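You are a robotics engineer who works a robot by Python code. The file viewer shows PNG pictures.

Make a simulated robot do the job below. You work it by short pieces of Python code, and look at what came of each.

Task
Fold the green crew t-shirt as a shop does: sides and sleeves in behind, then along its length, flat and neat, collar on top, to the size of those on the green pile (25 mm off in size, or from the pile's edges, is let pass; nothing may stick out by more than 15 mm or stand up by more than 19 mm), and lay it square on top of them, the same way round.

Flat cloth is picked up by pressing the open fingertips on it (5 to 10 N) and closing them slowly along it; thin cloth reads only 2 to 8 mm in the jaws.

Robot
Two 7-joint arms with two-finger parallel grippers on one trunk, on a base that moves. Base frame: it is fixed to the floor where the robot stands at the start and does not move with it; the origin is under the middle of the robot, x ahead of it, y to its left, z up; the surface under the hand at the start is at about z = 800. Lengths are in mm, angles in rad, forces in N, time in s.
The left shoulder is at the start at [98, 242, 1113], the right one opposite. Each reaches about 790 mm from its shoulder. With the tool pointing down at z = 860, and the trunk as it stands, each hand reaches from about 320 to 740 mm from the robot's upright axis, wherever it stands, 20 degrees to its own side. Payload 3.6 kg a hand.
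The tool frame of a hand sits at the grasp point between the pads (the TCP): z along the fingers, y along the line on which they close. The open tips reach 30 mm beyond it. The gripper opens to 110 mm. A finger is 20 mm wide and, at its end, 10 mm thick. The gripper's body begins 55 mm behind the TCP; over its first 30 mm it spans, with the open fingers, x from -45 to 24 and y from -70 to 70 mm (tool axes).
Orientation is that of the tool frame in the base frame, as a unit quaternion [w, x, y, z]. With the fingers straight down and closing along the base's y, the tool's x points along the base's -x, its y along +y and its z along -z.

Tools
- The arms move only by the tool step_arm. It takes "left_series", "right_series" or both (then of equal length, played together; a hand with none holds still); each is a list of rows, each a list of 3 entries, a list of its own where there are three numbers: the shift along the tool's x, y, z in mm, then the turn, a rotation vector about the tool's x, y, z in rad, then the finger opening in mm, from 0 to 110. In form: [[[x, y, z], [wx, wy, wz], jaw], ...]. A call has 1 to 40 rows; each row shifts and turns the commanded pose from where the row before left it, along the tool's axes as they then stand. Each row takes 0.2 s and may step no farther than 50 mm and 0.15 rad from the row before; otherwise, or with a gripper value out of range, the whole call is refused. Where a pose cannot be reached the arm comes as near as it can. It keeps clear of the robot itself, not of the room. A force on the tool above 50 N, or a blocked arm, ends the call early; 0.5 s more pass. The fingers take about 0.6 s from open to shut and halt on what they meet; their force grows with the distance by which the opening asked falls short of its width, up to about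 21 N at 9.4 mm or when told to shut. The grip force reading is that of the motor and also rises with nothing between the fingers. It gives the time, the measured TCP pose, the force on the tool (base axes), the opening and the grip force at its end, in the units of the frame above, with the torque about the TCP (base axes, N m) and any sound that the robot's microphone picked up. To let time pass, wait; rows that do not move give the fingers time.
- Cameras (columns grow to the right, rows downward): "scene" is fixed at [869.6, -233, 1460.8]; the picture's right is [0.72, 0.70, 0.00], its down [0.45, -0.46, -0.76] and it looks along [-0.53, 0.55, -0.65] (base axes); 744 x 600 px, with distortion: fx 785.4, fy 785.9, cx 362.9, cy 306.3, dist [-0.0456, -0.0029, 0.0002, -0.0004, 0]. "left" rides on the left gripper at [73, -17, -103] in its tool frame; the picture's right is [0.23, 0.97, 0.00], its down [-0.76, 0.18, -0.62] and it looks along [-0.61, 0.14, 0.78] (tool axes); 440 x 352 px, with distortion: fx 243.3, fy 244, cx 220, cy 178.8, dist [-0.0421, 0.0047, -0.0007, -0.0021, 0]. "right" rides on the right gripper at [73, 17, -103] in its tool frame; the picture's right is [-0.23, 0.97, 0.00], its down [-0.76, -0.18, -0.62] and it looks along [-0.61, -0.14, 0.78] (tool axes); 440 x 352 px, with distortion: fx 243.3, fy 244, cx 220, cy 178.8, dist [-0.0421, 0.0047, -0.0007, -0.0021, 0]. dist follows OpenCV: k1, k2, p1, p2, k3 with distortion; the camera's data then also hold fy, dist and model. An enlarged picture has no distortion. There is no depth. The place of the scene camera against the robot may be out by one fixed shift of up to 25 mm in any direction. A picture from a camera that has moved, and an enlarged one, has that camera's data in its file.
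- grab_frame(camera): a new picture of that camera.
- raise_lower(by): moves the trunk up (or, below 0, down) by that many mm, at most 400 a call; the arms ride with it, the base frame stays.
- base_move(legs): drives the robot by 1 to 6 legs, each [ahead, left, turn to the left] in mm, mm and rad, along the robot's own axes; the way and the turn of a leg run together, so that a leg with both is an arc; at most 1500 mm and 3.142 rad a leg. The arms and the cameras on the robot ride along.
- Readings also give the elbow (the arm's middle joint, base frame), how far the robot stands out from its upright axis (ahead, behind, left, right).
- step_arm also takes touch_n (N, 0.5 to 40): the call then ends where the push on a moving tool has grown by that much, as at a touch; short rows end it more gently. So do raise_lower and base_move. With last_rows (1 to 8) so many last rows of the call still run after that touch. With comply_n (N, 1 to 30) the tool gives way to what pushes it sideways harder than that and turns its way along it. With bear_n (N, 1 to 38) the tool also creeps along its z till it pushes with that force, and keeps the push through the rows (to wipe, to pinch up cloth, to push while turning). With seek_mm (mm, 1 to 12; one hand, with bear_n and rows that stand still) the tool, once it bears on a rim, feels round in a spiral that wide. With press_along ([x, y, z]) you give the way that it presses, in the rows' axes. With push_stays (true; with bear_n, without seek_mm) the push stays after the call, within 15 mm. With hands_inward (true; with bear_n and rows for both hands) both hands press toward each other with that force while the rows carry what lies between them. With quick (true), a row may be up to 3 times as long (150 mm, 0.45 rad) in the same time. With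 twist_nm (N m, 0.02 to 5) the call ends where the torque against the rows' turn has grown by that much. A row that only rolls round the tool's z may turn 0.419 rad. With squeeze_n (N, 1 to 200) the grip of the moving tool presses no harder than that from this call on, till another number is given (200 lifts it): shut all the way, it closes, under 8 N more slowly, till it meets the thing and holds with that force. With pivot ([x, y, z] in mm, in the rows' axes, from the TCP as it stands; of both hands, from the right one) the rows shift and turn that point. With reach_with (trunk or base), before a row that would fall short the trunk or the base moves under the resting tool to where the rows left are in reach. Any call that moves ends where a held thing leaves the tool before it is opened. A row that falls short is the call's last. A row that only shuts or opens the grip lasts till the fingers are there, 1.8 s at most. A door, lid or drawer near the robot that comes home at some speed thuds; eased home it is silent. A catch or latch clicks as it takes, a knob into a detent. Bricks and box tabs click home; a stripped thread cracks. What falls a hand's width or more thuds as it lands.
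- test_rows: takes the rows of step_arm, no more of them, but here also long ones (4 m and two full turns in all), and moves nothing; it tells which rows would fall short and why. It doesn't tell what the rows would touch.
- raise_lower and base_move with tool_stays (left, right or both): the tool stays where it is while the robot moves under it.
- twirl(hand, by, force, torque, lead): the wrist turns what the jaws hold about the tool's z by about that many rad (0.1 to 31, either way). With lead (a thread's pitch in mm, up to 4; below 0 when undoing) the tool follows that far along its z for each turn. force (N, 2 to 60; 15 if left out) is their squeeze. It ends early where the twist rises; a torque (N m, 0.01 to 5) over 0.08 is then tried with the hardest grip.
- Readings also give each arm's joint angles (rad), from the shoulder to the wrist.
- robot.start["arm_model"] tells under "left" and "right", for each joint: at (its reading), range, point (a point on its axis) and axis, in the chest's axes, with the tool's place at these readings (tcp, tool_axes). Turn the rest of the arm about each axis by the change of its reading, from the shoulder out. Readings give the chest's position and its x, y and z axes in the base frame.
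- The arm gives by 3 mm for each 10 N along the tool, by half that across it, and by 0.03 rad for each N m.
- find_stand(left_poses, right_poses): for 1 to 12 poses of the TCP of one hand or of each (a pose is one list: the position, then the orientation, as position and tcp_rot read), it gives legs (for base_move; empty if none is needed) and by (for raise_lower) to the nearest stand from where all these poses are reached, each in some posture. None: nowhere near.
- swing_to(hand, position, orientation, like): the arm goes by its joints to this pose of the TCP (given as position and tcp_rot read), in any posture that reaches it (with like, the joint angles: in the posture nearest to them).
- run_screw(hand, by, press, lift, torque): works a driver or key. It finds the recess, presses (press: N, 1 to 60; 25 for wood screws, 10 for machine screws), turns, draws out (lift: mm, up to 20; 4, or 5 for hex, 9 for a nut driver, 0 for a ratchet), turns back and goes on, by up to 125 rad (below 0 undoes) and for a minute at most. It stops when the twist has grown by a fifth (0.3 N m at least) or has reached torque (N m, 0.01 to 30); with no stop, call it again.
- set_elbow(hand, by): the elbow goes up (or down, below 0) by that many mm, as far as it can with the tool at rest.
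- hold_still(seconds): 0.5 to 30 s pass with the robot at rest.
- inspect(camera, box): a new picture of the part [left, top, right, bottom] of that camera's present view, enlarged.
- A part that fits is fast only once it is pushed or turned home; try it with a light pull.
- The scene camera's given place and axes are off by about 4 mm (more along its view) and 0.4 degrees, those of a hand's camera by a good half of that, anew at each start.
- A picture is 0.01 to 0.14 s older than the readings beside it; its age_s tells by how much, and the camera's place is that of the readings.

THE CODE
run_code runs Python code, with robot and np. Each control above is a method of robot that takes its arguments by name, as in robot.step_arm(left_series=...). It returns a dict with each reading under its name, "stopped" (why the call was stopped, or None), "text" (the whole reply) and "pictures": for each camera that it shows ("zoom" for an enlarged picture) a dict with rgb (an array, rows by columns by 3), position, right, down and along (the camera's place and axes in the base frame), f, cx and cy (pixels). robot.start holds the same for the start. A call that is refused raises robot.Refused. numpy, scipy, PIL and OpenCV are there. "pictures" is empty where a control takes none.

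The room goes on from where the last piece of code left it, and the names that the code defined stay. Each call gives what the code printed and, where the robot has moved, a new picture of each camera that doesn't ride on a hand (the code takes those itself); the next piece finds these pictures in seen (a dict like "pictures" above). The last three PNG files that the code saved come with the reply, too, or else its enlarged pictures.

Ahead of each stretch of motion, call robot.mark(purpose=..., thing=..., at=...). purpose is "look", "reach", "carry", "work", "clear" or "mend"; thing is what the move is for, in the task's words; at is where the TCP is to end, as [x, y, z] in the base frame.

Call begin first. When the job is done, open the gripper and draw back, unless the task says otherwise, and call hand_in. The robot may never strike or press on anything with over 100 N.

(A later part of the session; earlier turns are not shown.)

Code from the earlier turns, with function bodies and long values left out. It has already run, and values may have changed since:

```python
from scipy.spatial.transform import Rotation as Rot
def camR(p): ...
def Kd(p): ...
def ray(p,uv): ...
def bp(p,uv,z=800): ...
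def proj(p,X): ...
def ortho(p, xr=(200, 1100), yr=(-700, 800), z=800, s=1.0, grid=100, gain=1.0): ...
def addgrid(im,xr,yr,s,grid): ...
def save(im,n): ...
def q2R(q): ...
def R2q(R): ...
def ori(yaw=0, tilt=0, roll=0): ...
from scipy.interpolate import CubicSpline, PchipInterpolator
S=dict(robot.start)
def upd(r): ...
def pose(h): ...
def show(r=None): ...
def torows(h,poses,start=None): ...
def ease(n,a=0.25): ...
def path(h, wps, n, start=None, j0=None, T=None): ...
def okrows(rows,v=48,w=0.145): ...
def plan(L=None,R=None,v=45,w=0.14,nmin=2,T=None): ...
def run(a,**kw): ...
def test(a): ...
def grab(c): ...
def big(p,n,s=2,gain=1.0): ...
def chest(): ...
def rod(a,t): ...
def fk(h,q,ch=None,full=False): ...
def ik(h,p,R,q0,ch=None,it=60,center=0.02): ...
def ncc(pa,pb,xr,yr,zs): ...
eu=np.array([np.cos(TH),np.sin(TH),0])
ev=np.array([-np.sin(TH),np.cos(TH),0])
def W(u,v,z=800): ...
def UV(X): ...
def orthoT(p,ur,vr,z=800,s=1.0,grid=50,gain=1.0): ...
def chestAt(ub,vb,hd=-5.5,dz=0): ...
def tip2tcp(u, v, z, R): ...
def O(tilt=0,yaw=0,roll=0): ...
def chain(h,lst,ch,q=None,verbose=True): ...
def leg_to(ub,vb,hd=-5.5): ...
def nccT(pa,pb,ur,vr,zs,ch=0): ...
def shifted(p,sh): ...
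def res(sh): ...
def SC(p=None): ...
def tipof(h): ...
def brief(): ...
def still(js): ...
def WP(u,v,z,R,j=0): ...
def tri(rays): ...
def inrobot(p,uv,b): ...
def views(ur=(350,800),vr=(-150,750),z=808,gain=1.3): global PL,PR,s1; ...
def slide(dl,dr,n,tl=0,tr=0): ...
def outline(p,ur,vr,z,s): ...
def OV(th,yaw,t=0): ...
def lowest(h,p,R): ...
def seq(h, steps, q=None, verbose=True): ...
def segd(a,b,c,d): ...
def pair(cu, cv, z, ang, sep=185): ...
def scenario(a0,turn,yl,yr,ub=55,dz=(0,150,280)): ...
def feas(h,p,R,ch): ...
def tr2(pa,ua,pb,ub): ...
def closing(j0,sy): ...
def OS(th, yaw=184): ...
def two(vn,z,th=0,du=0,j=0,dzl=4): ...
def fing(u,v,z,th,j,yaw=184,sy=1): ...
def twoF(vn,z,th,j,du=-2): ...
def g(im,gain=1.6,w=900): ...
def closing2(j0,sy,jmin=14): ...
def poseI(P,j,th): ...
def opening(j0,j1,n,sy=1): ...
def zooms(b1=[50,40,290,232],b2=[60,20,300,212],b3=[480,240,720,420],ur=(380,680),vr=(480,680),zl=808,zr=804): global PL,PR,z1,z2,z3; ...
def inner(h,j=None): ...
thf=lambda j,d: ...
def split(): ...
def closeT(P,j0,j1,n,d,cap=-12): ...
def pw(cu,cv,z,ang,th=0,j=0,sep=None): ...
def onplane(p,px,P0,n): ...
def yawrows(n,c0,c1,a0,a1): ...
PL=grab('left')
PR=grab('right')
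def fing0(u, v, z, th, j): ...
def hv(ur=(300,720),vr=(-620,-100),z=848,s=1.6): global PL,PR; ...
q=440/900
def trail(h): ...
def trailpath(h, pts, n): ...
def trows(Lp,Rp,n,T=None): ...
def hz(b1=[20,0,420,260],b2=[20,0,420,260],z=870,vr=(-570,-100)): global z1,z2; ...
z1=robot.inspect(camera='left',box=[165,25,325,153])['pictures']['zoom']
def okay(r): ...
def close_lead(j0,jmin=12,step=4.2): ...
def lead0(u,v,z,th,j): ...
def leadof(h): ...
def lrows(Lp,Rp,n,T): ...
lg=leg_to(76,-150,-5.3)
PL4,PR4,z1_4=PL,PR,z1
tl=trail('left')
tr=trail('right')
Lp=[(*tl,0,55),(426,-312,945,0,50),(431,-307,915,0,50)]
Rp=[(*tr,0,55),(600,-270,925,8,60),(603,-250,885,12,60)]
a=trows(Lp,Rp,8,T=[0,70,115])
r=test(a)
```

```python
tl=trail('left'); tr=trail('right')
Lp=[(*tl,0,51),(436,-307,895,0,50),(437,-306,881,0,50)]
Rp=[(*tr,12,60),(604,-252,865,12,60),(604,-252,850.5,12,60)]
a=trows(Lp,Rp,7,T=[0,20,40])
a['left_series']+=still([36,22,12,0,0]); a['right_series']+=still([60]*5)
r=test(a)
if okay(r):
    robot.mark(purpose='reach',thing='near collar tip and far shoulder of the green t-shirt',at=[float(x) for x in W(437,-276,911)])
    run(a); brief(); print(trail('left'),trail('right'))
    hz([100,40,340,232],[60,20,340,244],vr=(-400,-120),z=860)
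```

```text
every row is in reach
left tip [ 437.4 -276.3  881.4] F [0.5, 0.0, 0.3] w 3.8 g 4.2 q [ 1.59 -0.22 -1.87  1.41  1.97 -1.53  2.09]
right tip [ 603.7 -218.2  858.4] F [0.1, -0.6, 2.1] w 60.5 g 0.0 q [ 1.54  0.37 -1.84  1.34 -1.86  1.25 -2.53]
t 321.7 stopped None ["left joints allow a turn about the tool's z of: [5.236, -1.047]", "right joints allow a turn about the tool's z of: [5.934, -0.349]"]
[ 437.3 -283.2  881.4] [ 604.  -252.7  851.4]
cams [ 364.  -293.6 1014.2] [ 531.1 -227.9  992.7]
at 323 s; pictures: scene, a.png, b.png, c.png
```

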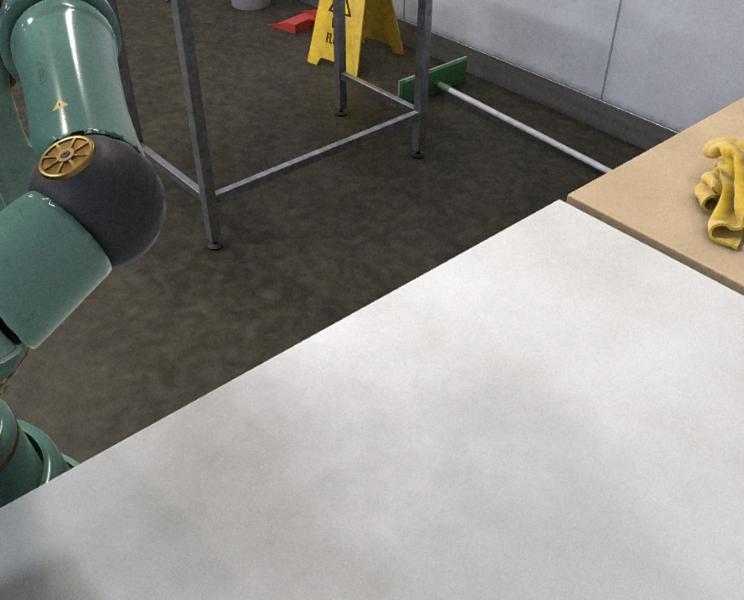

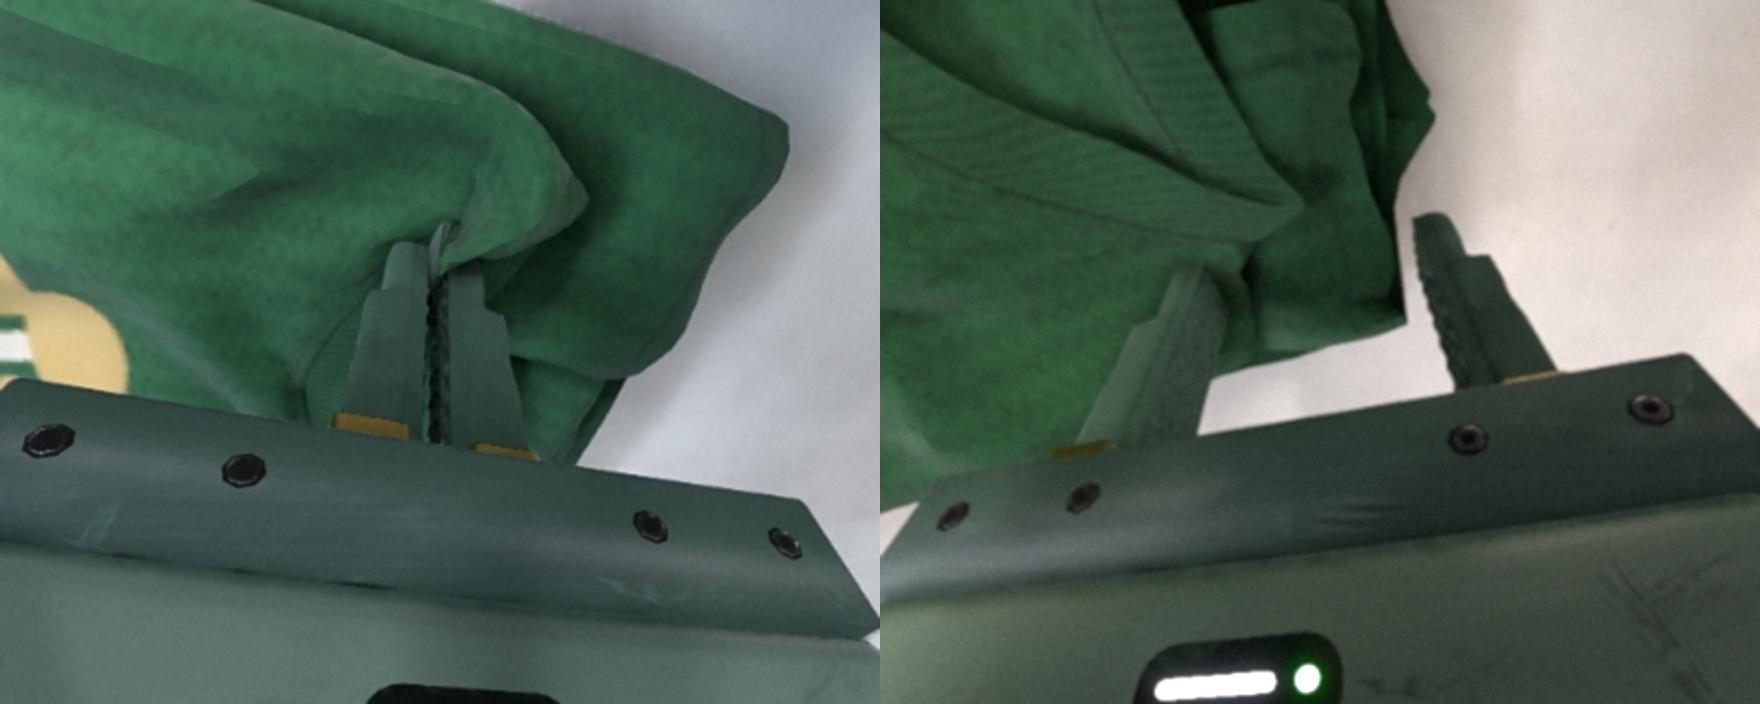

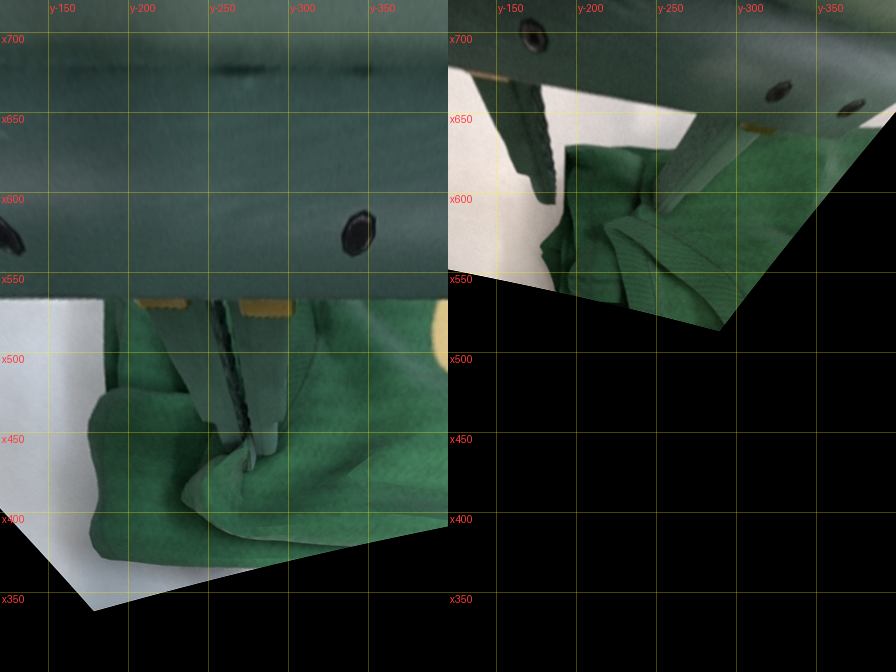

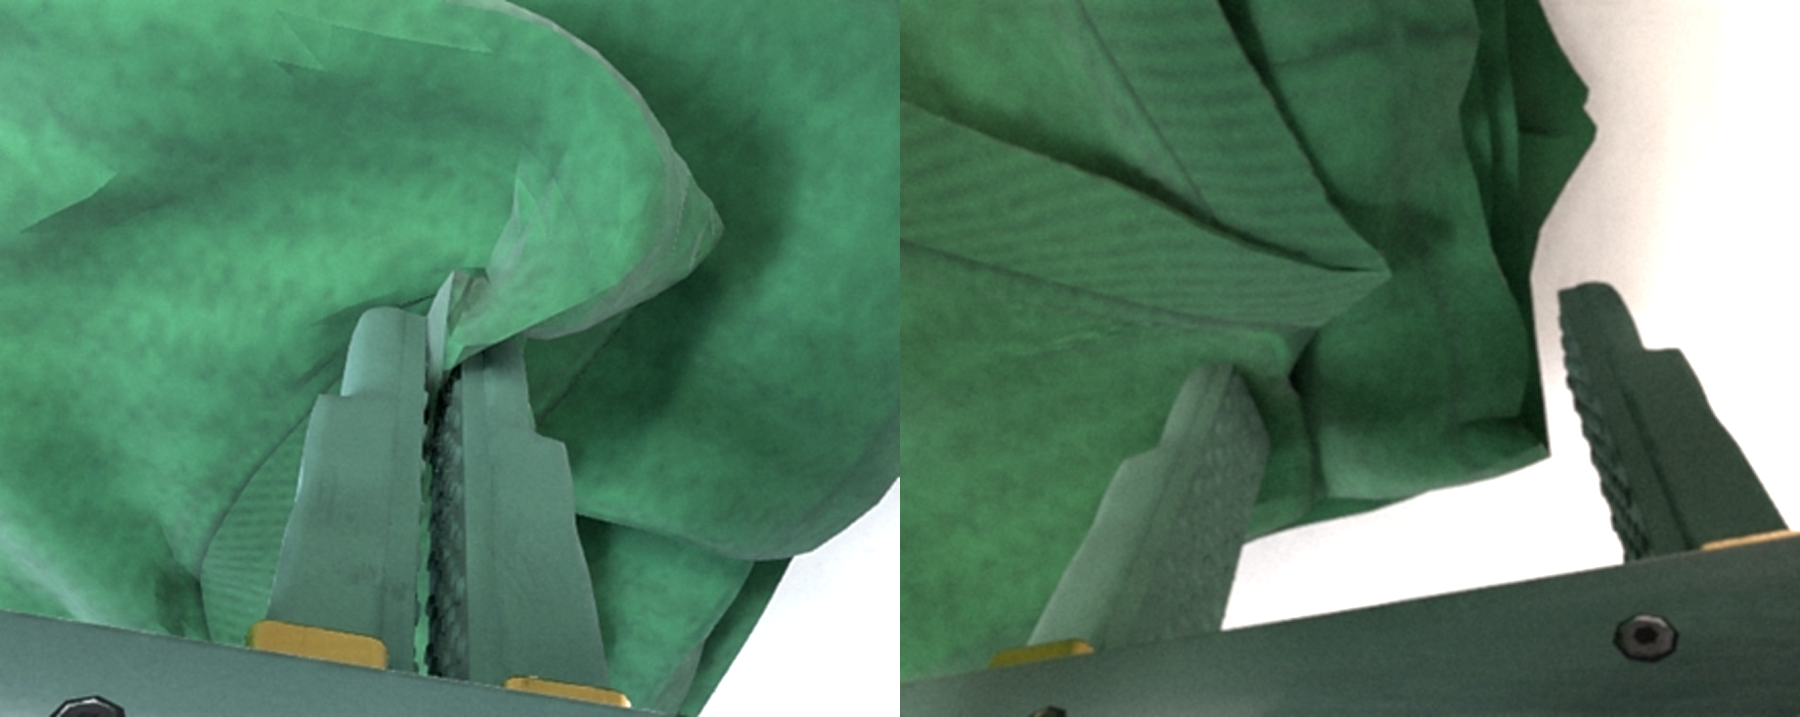

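```python
def cen0(u,v,z,th,j):
    R=Rot.from_rotvec(np.radians(th)*eu)*O(0,0); return (W(u,v,z)-R.apply([0,0,30]),R,j)
def mix(Lp,Rp,n,T,fl=cen0,fr=fing0):
    a={}; T=np.array(T,float)/T[-1]
    for h,P,fn in (('left',Lp,fl),('right',Rp,fr)):
        if P:
            f=PchipInterpolator(T,np.array(P,float)); a[h+'_series']=torows(h,[fn(*f(s)) for s in ease(n)])
    return a
def cenof(h):
    p,R=pose(h); return UV(p+R.apply([0,0,30]))
tl=cenof('left'); tr=trail('right')
Lp=[(*tl,0,0),(430,-240,888,-16,0),(426,-218,886,-25,0)]
Rp=[(*tr,12,60),(*tr,12,60),(605,tr[1]+21,tr[2]-0.7,12,60)]
a=mix(Lp,Rp,12,[0,45,90]); r=test(a)
if okay(r):
    robot.mark(purpose='work',thing='draw the collar half of the green t-shirt flat and even with the hem',at=[float(x) for x in cen0(423,-198,878,-35,0)[0]])
    run(a); brief(); print(cenof('left'),trail('right'))
    hz([60,20,380,276],[60,20,340,244],vr=(-560,-120),z=860)
```

```text
every row is in reach
left tip [ 426.  -218.1  885.6] F [1.5, 0.0, 0.1] w 3.8 g 4.1 q [ 1.44  0.3  -1.78  1.93  1.5  -1.13  2.  ]
right tip [ 605.1 -197.3  857.8] F [0.1, -1.0, 0.7] w 60.7 g 0.1 q [ 1.53  0.32 -1.83  1.31 -1.85  1.24 -2.51]
t 329.3 stopped None ["left joints allow a turn about the tool's z of: [5.061, -0.873]", "right joints allow a turn about the tool's z of: [5.934, -0.524]"]
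[ 426.  -218.1  885.6] [ 604.9 -231.8  850.4]
cams [ 352.3 -176.4 1012.9] [ 532.4 -208.2  991.8]
at 330 s; pictures: scene, a.png, b.png, c.png
```

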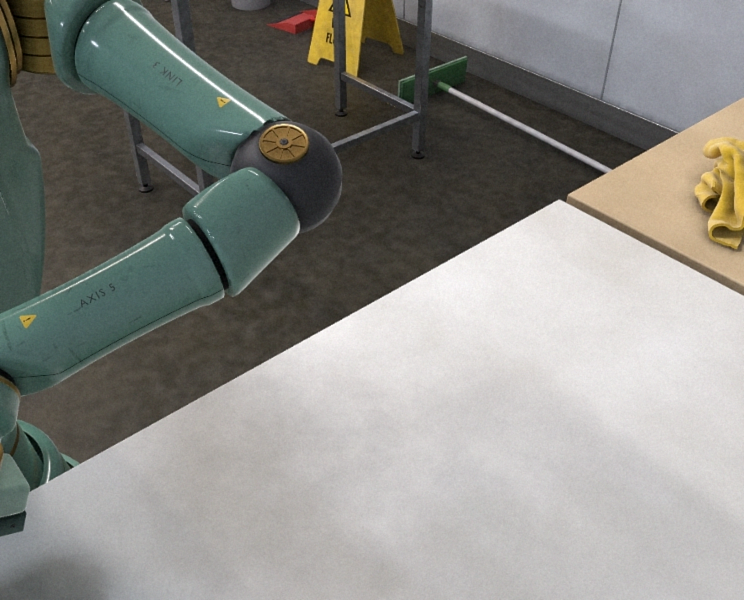

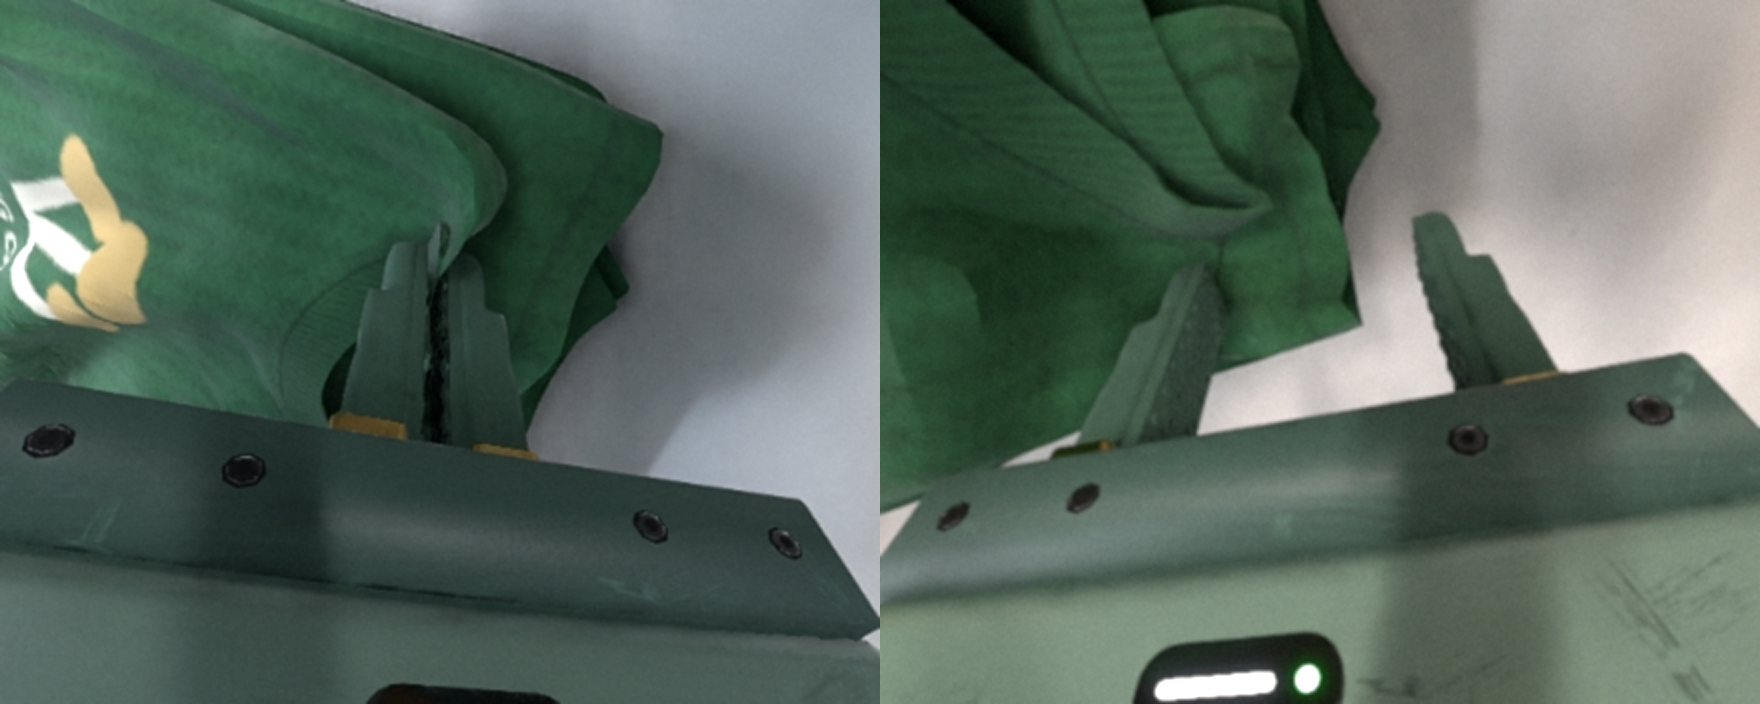

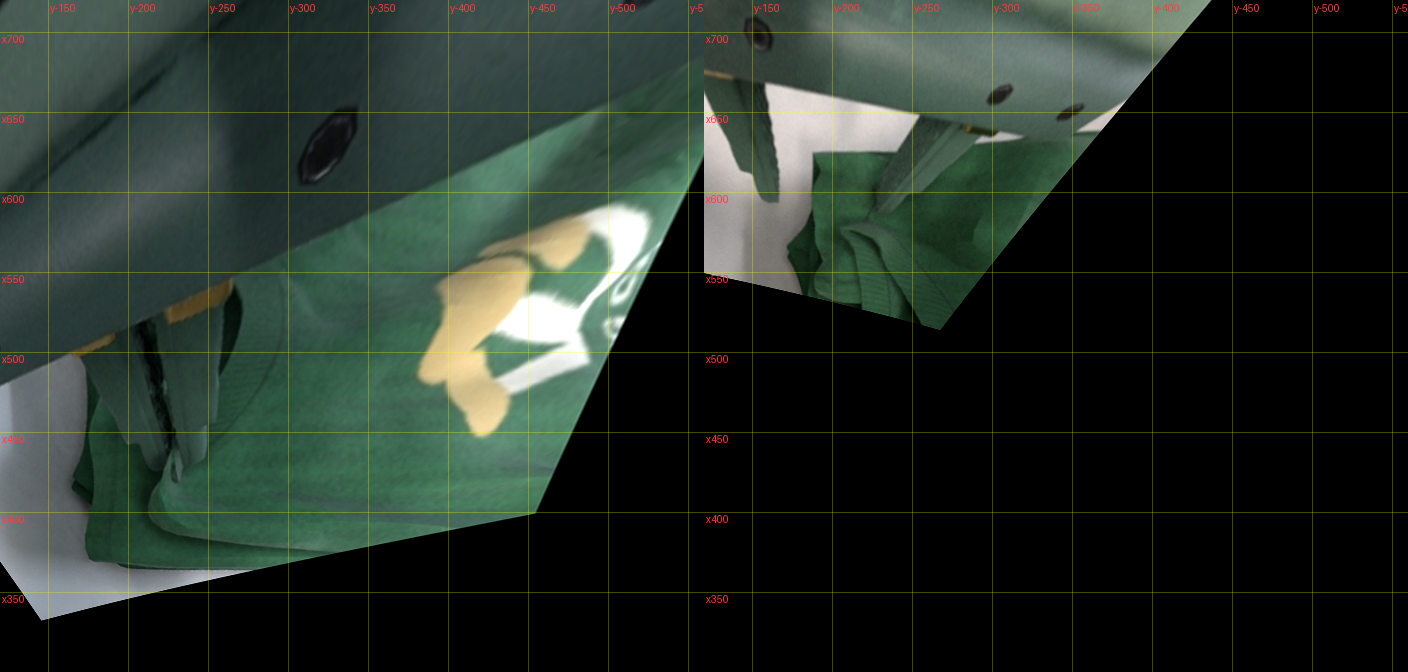

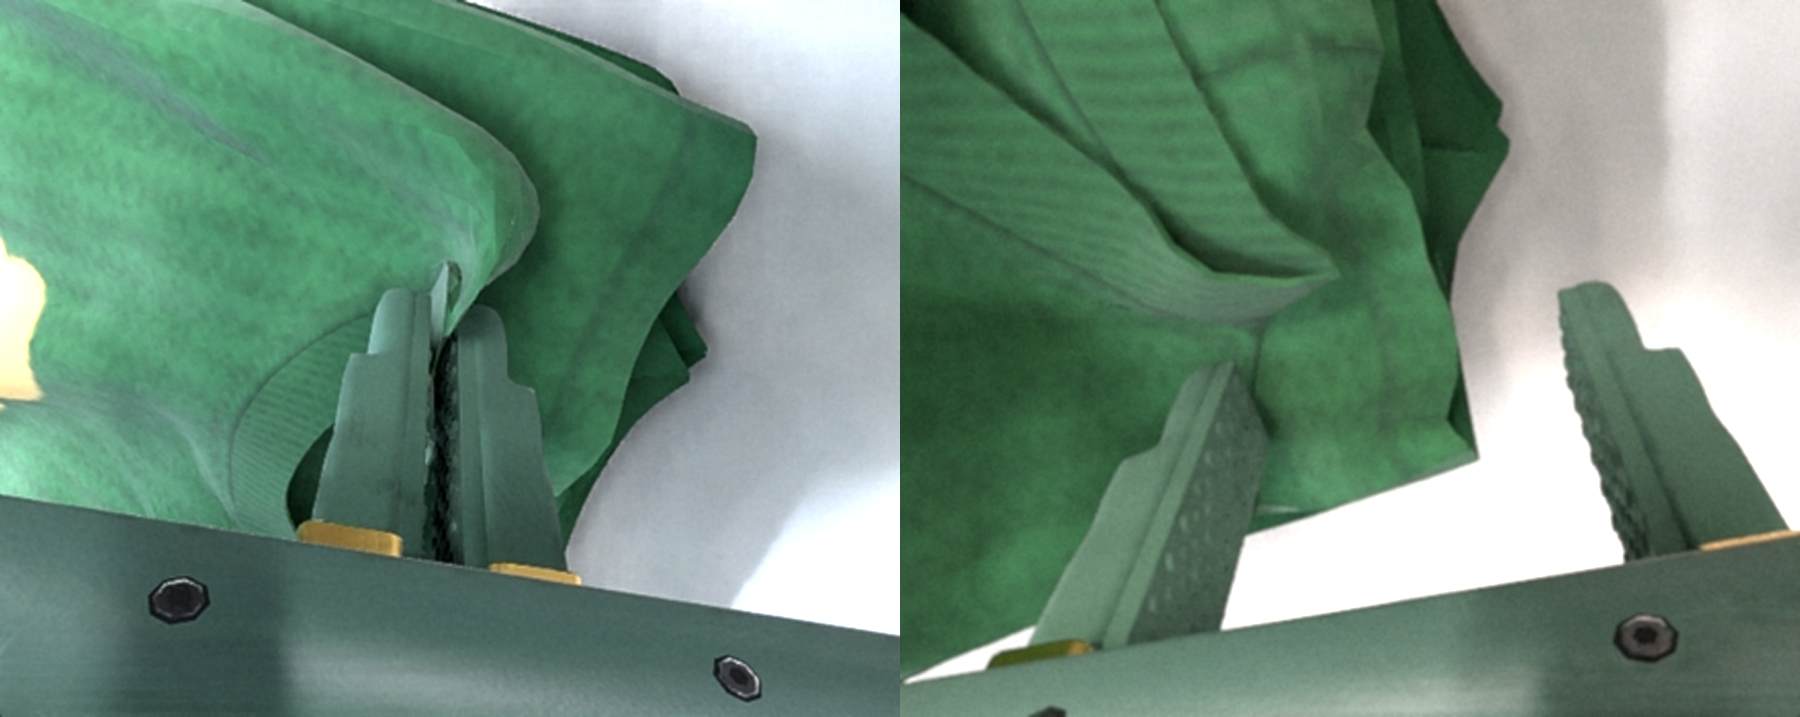

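```python
tl=cenof('left'); tr=trail('right')
Lp=[(*tl,-25,0),(*tl,-25,0),(424,-208,882,-30,0)]
Rp=[(*tr,12,60),(tr[0],tr[1],847.6,12,60),(605.5,tr[1]+16,845.6,12,60)]
a=mix(Lp,Rp,10,[0,25,90]); r=test(a)
if okay(r):
    run(a); brief(); print(cenof('left'),trail('right'))
    hz([0,20,380,276],[60,20,340,244],vr=(-560,-120),z=860)
```

```text
every row is in reach
left tip [ 424.  -207.7  881.6] F [1.6, -0.4, 0.7] w 3.8 g 4.0 q [ 1.38  0.38 -1.76  1.98  1.41 -1.05  1.96]
right tip [ 605.6 -181.2  852.7] F [0.4, -0.7, 0.5] w 60.7 g 0.0 q [ 1.52  0.27 -1.83  1.26 -1.85  1.24 -2.5 ]
t 332.0 stopped None ["left joints allow a turn about the tool's z of: [6.283, -1.047]", "right joints allow a turn about the tool's z of: [5.934, -0.524]"]
[ 424.1 -207.7  881.6] [ 605.4 -215.7  845.3]
cams [ 349.3 -156.4 1004.7] [ 533.  -192.2  986.9]
at 334 s; pictures: scene, a.png, b.png, c.png
```

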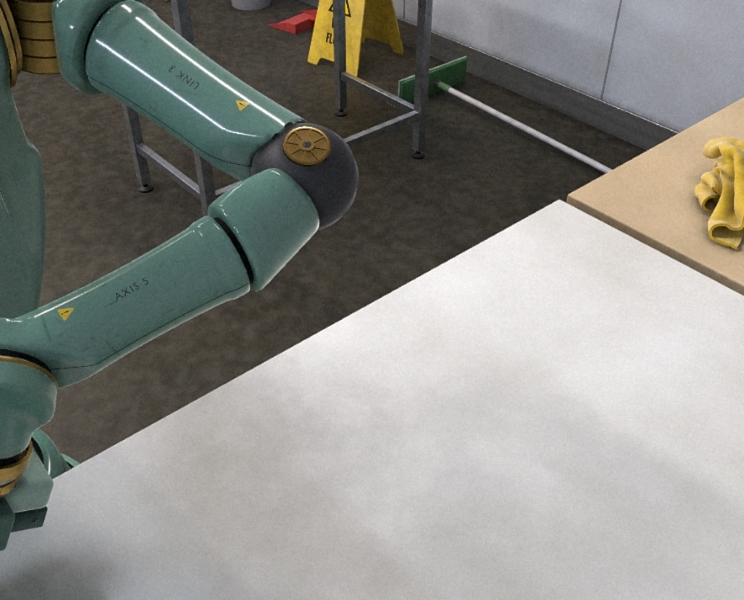

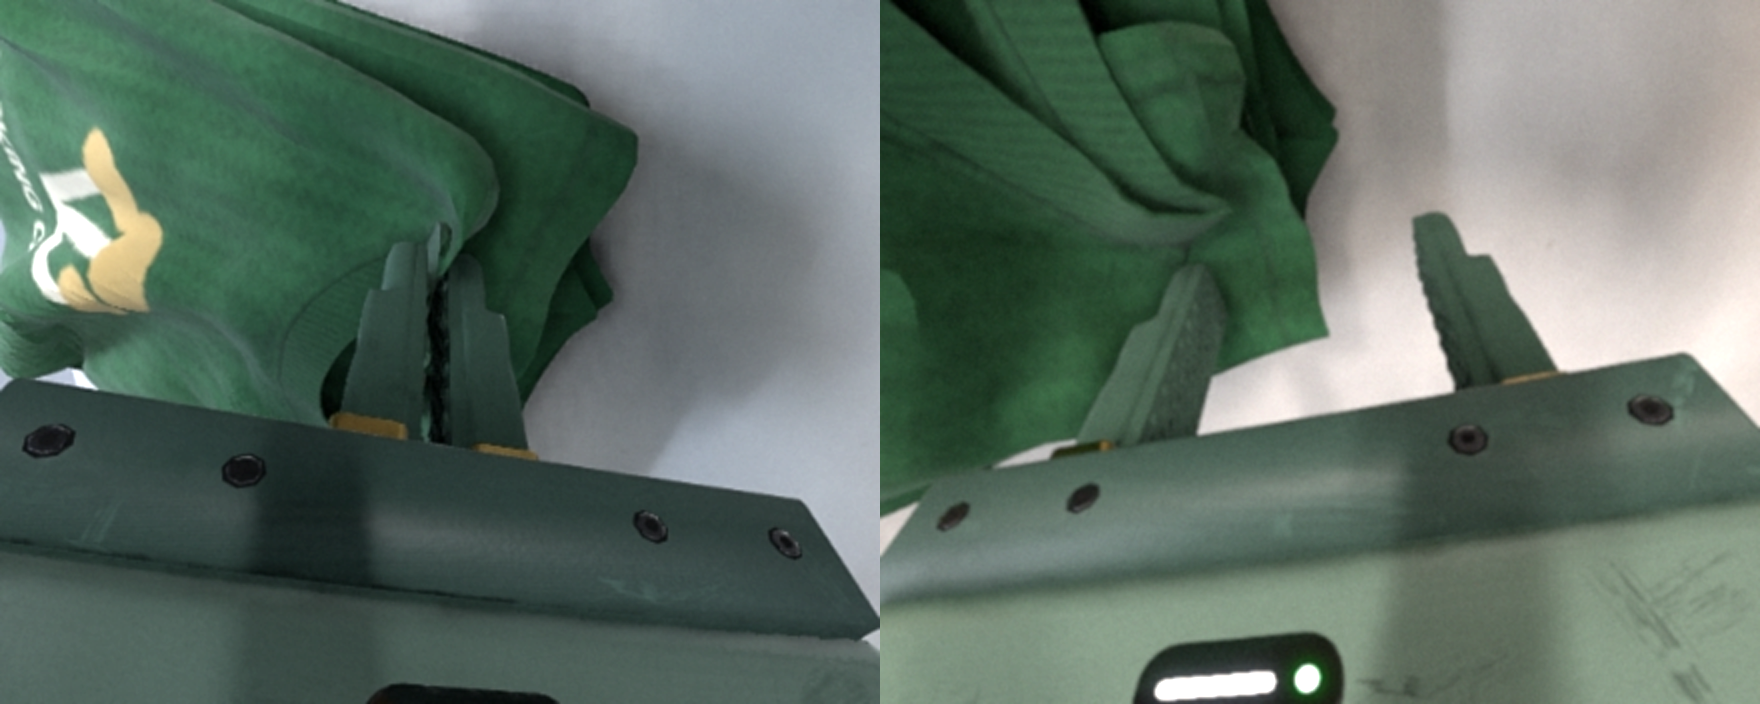

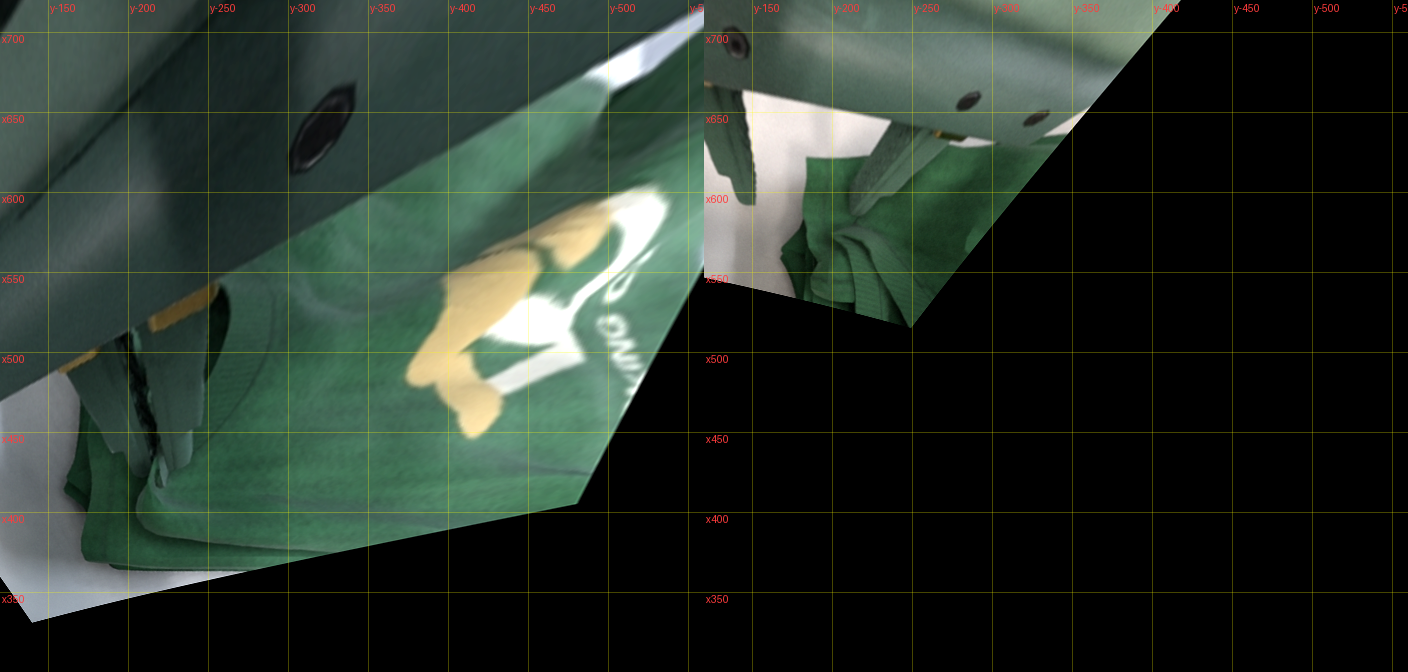

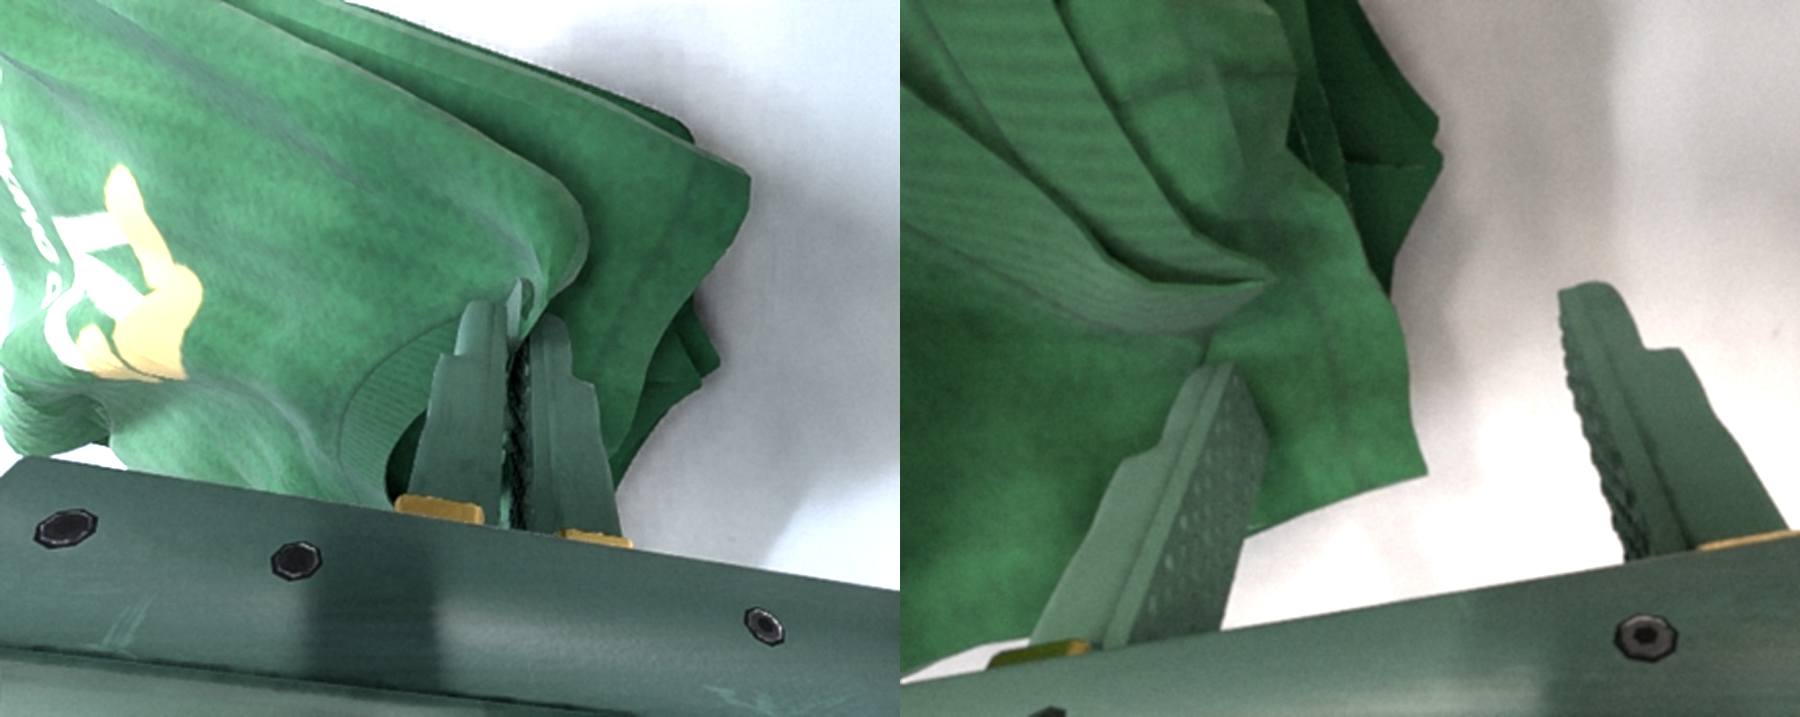

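```python
tr=trail('right')
Rp=[(*tr,12,60),(606,-216,885,10,60),(598,-300,975,2,60),(592,-385,1005,-5,60)]
a=mix(None,Rp,11,[0,45,160,250]); r=test(a)
if okay(r):
    robot.mark(purpose='look',thing='ridge on the folded green t-shirt',at=[float(x) for x in fing0(*Rp[-1])[0]])
    run(a); brief(); print(cenof('left'),trail('right'))
    hz([0,20,380,276],[20,0,400,220],vr=(-560,-120),z=872)
```

```text
every row is in reach
left tip [ 423.9 -208.1  881.7] F [1.6, -0.5, 0.6] w 3.8 g 4.9 q [ 1.38  0.38 -1.76  1.98  1.41 -1.05  1.96]
right tip [ 591.5 -351.6 1001.3] F [0.2, 0.3, 0.3] w 60.5 g 0.0 q [ 1.98  0.6  -2.01  1.62 -1.88  1.63 -2.67]
t 339.7 stopped None ["right joints allow a turn about the tool's z of: [6.109, -0.349]"]
[ 424.1 -208.1  881.7] [ 591.7 -386.7 1004.3]
cams [ 349.3 -156.4 1004.8] [ 517.7 -322.8 1132.4]
at 341 s; pictures: scene, a.png, b.png, c.png
```

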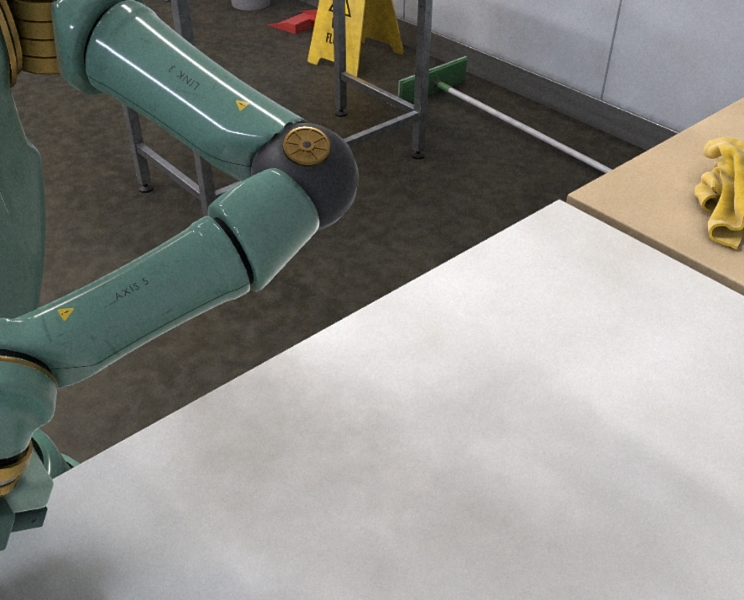

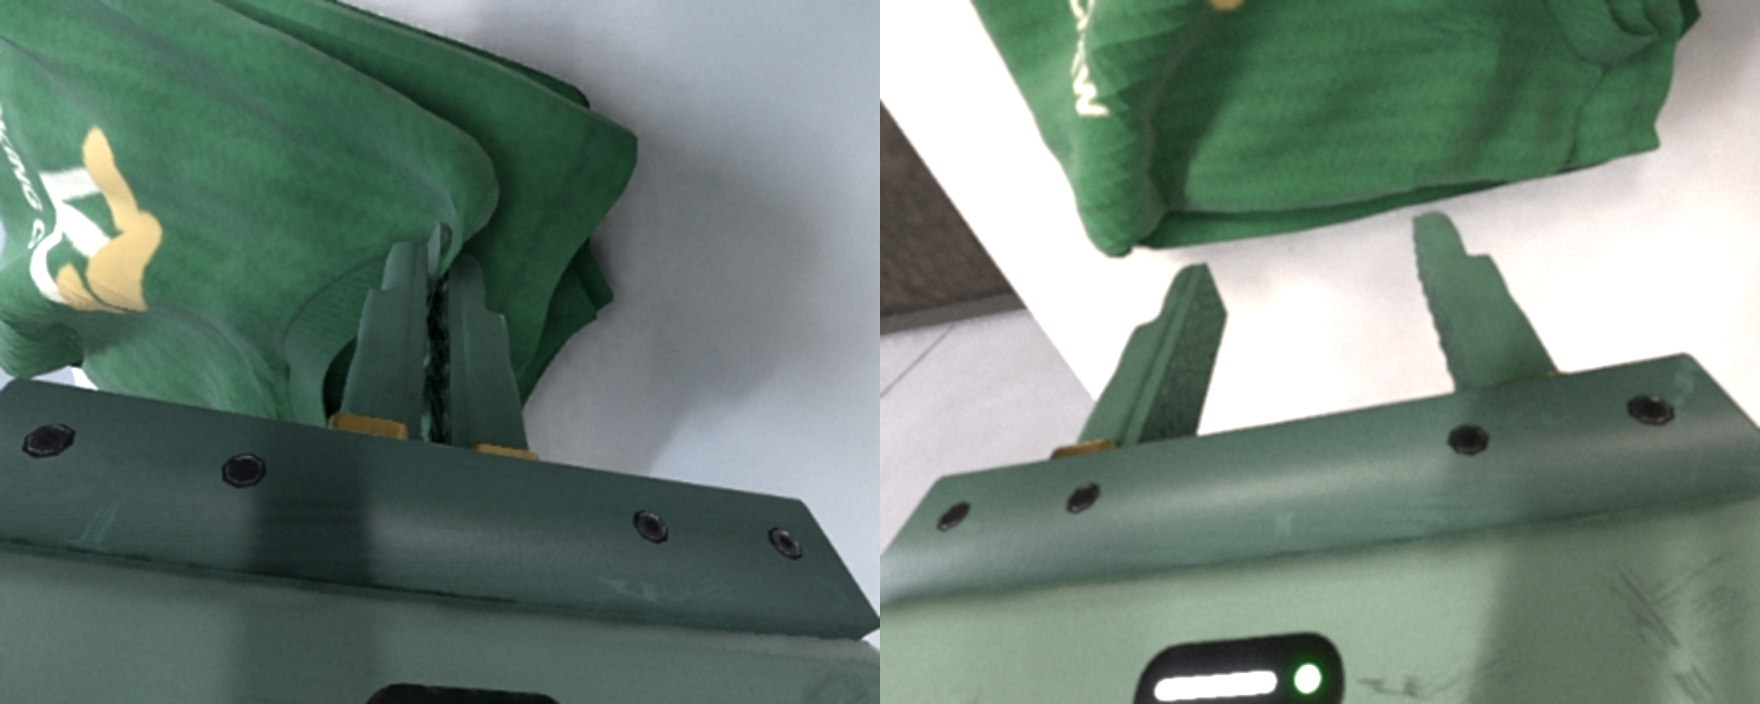

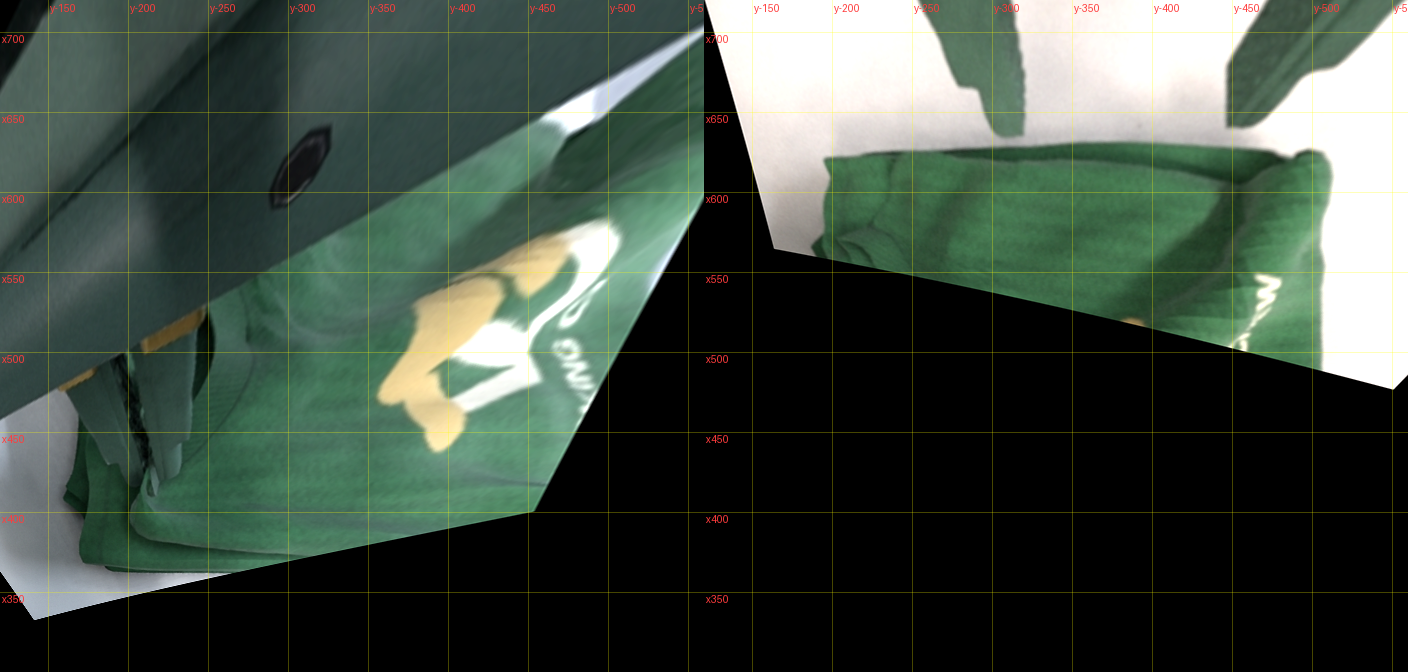

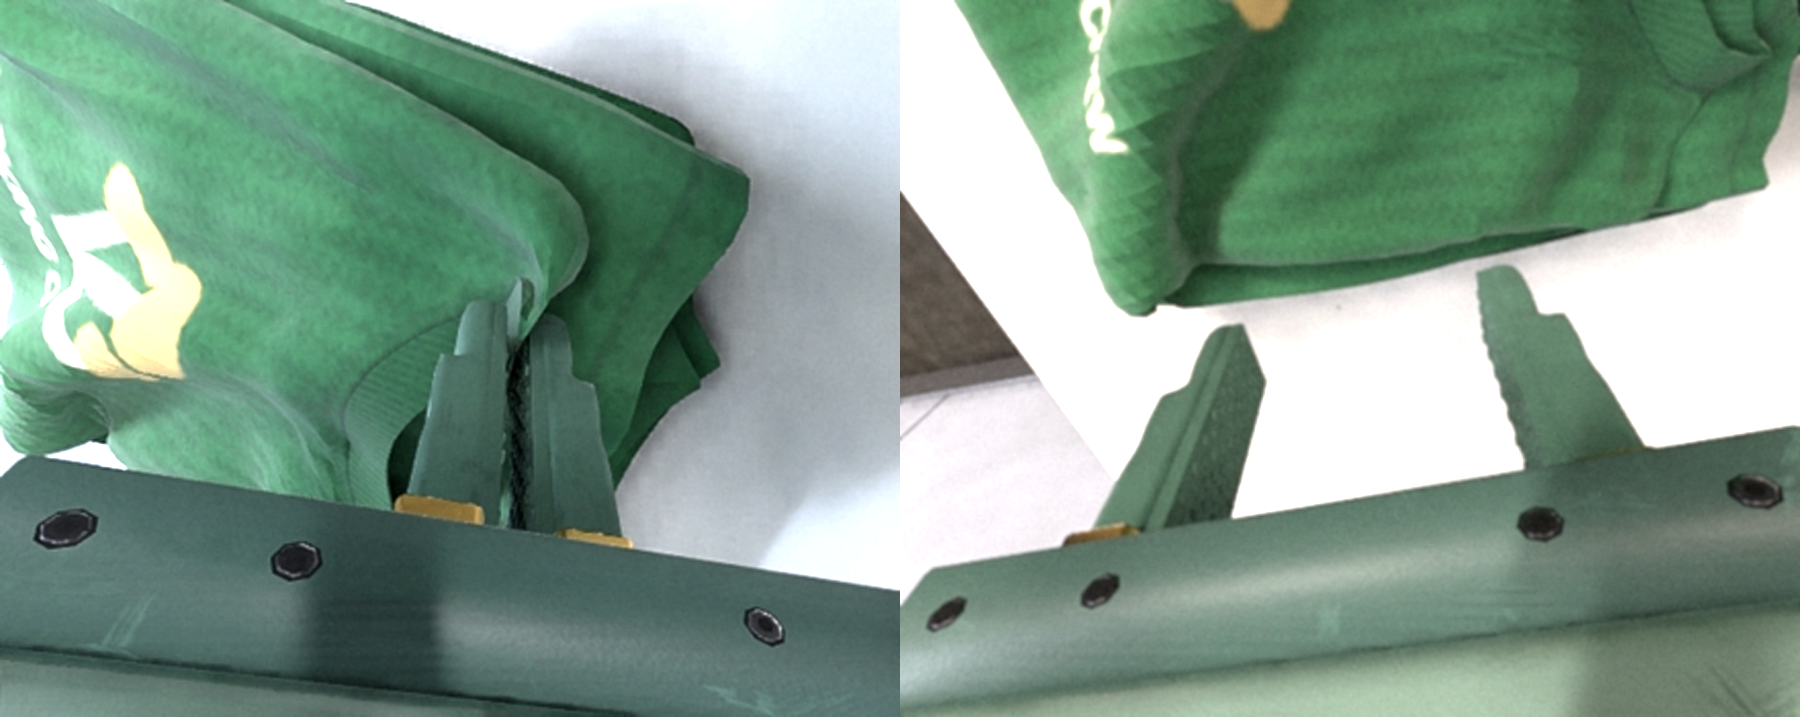

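```python
def RL(th,lean): return Rot.from_rotvec(np.radians(lean)*ev)*Rot.from_rotvec(np.radians(th)*eu)*O(0,0)
def cenL(u,v,z,th,j,lean):
    R=RL(th,lean); return (W(u,v,z)-R.apply([0,0,30]),R,j)
PR5=PR
tr=cenof('right')
for lean in (0,8,14):
    Rp=[(*tr,-5,60,0),(580,-250,945,-12,50,lean*0.7),(573,-216,893,-15,44,lean),(573,-216,862,-15,44,lean),(573,-175,875,-30,0,lean)]
    a=mix(None,Rp,14,[0,120,190,230,280],fr=cenL); print(lean); r=test(a)
```

```text
0
every row is in reach
8
every row is in reach
14
right hand would fall short: row 14 (row 14: joint 2, 3, 7 at its end (1 is at the shoulder); short by 9.0 mm and 0.052 rad; the last pose is in reach with the trunk moved by -100.0 mm; with reach_with the robot looks for a place from which the rows are in reach)
at 341 s; pictures: scene
```

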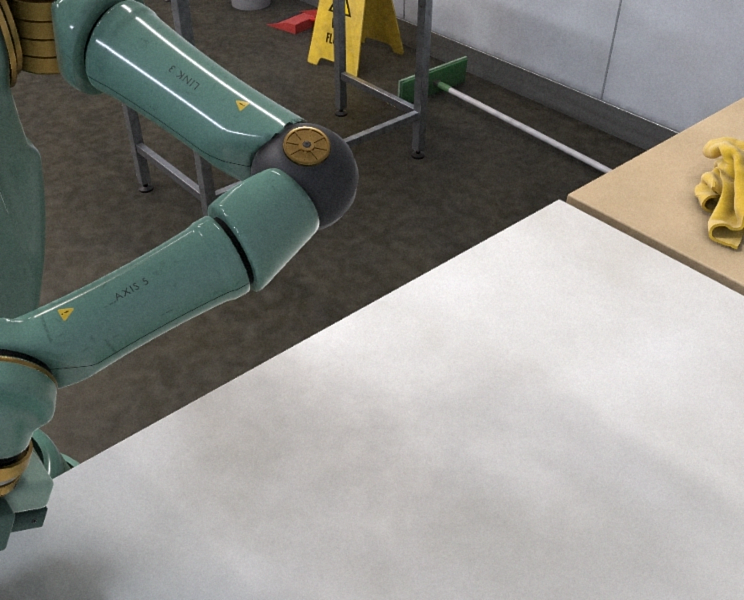

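```python
tr=cenof('right')
Rp=[(*tr,-5,60,0),(580,-255,945,-8,50,3),(573,-218,893,-8,44,5)]
a=mix(None,Rp,9,[0,120,190],fr=cenL); r=test(a)
if okay(r):
    robot.mark(purpose='reach',thing='far collar tip of the green t-shirt',at=[float(x) for x in cenL(573,-218,860,-8,44,5)[0]])
    run(a); brief(); print(cenof('left'),cenof('right'))
    hz([0,20,380,276],[110,30,350,222],vr=(-400,-120),z=862)
```

```text
every row is in reach
left tip [ 424.  -208.   881.7] F [1.5, -0.4, 0.8] w 3.8 g 4.3 q [ 1.38  0.38 -1.76  1.98  1.41 -1.05  1.96]
right tip [ 575.5 -217.1  893. ] F [0.1, 0.0, 0.2] w 44.4 g 0.0 q [ 1.71  0.17 -2.    1.32 -1.88  1.58 -2.5 ]
t 343.2 stopped None ["right joints allow a turn about the tool's z of: [5.934, -0.524]"]
[ 424.2 -208.   881.7] [ 573.5 -217.1  893.2]
cams [ 349.3 -156.4 1004.8] [ 511.7 -181.2 1028.2]
at 345 s; pictures: scene, a.png, b.png, c.png
```

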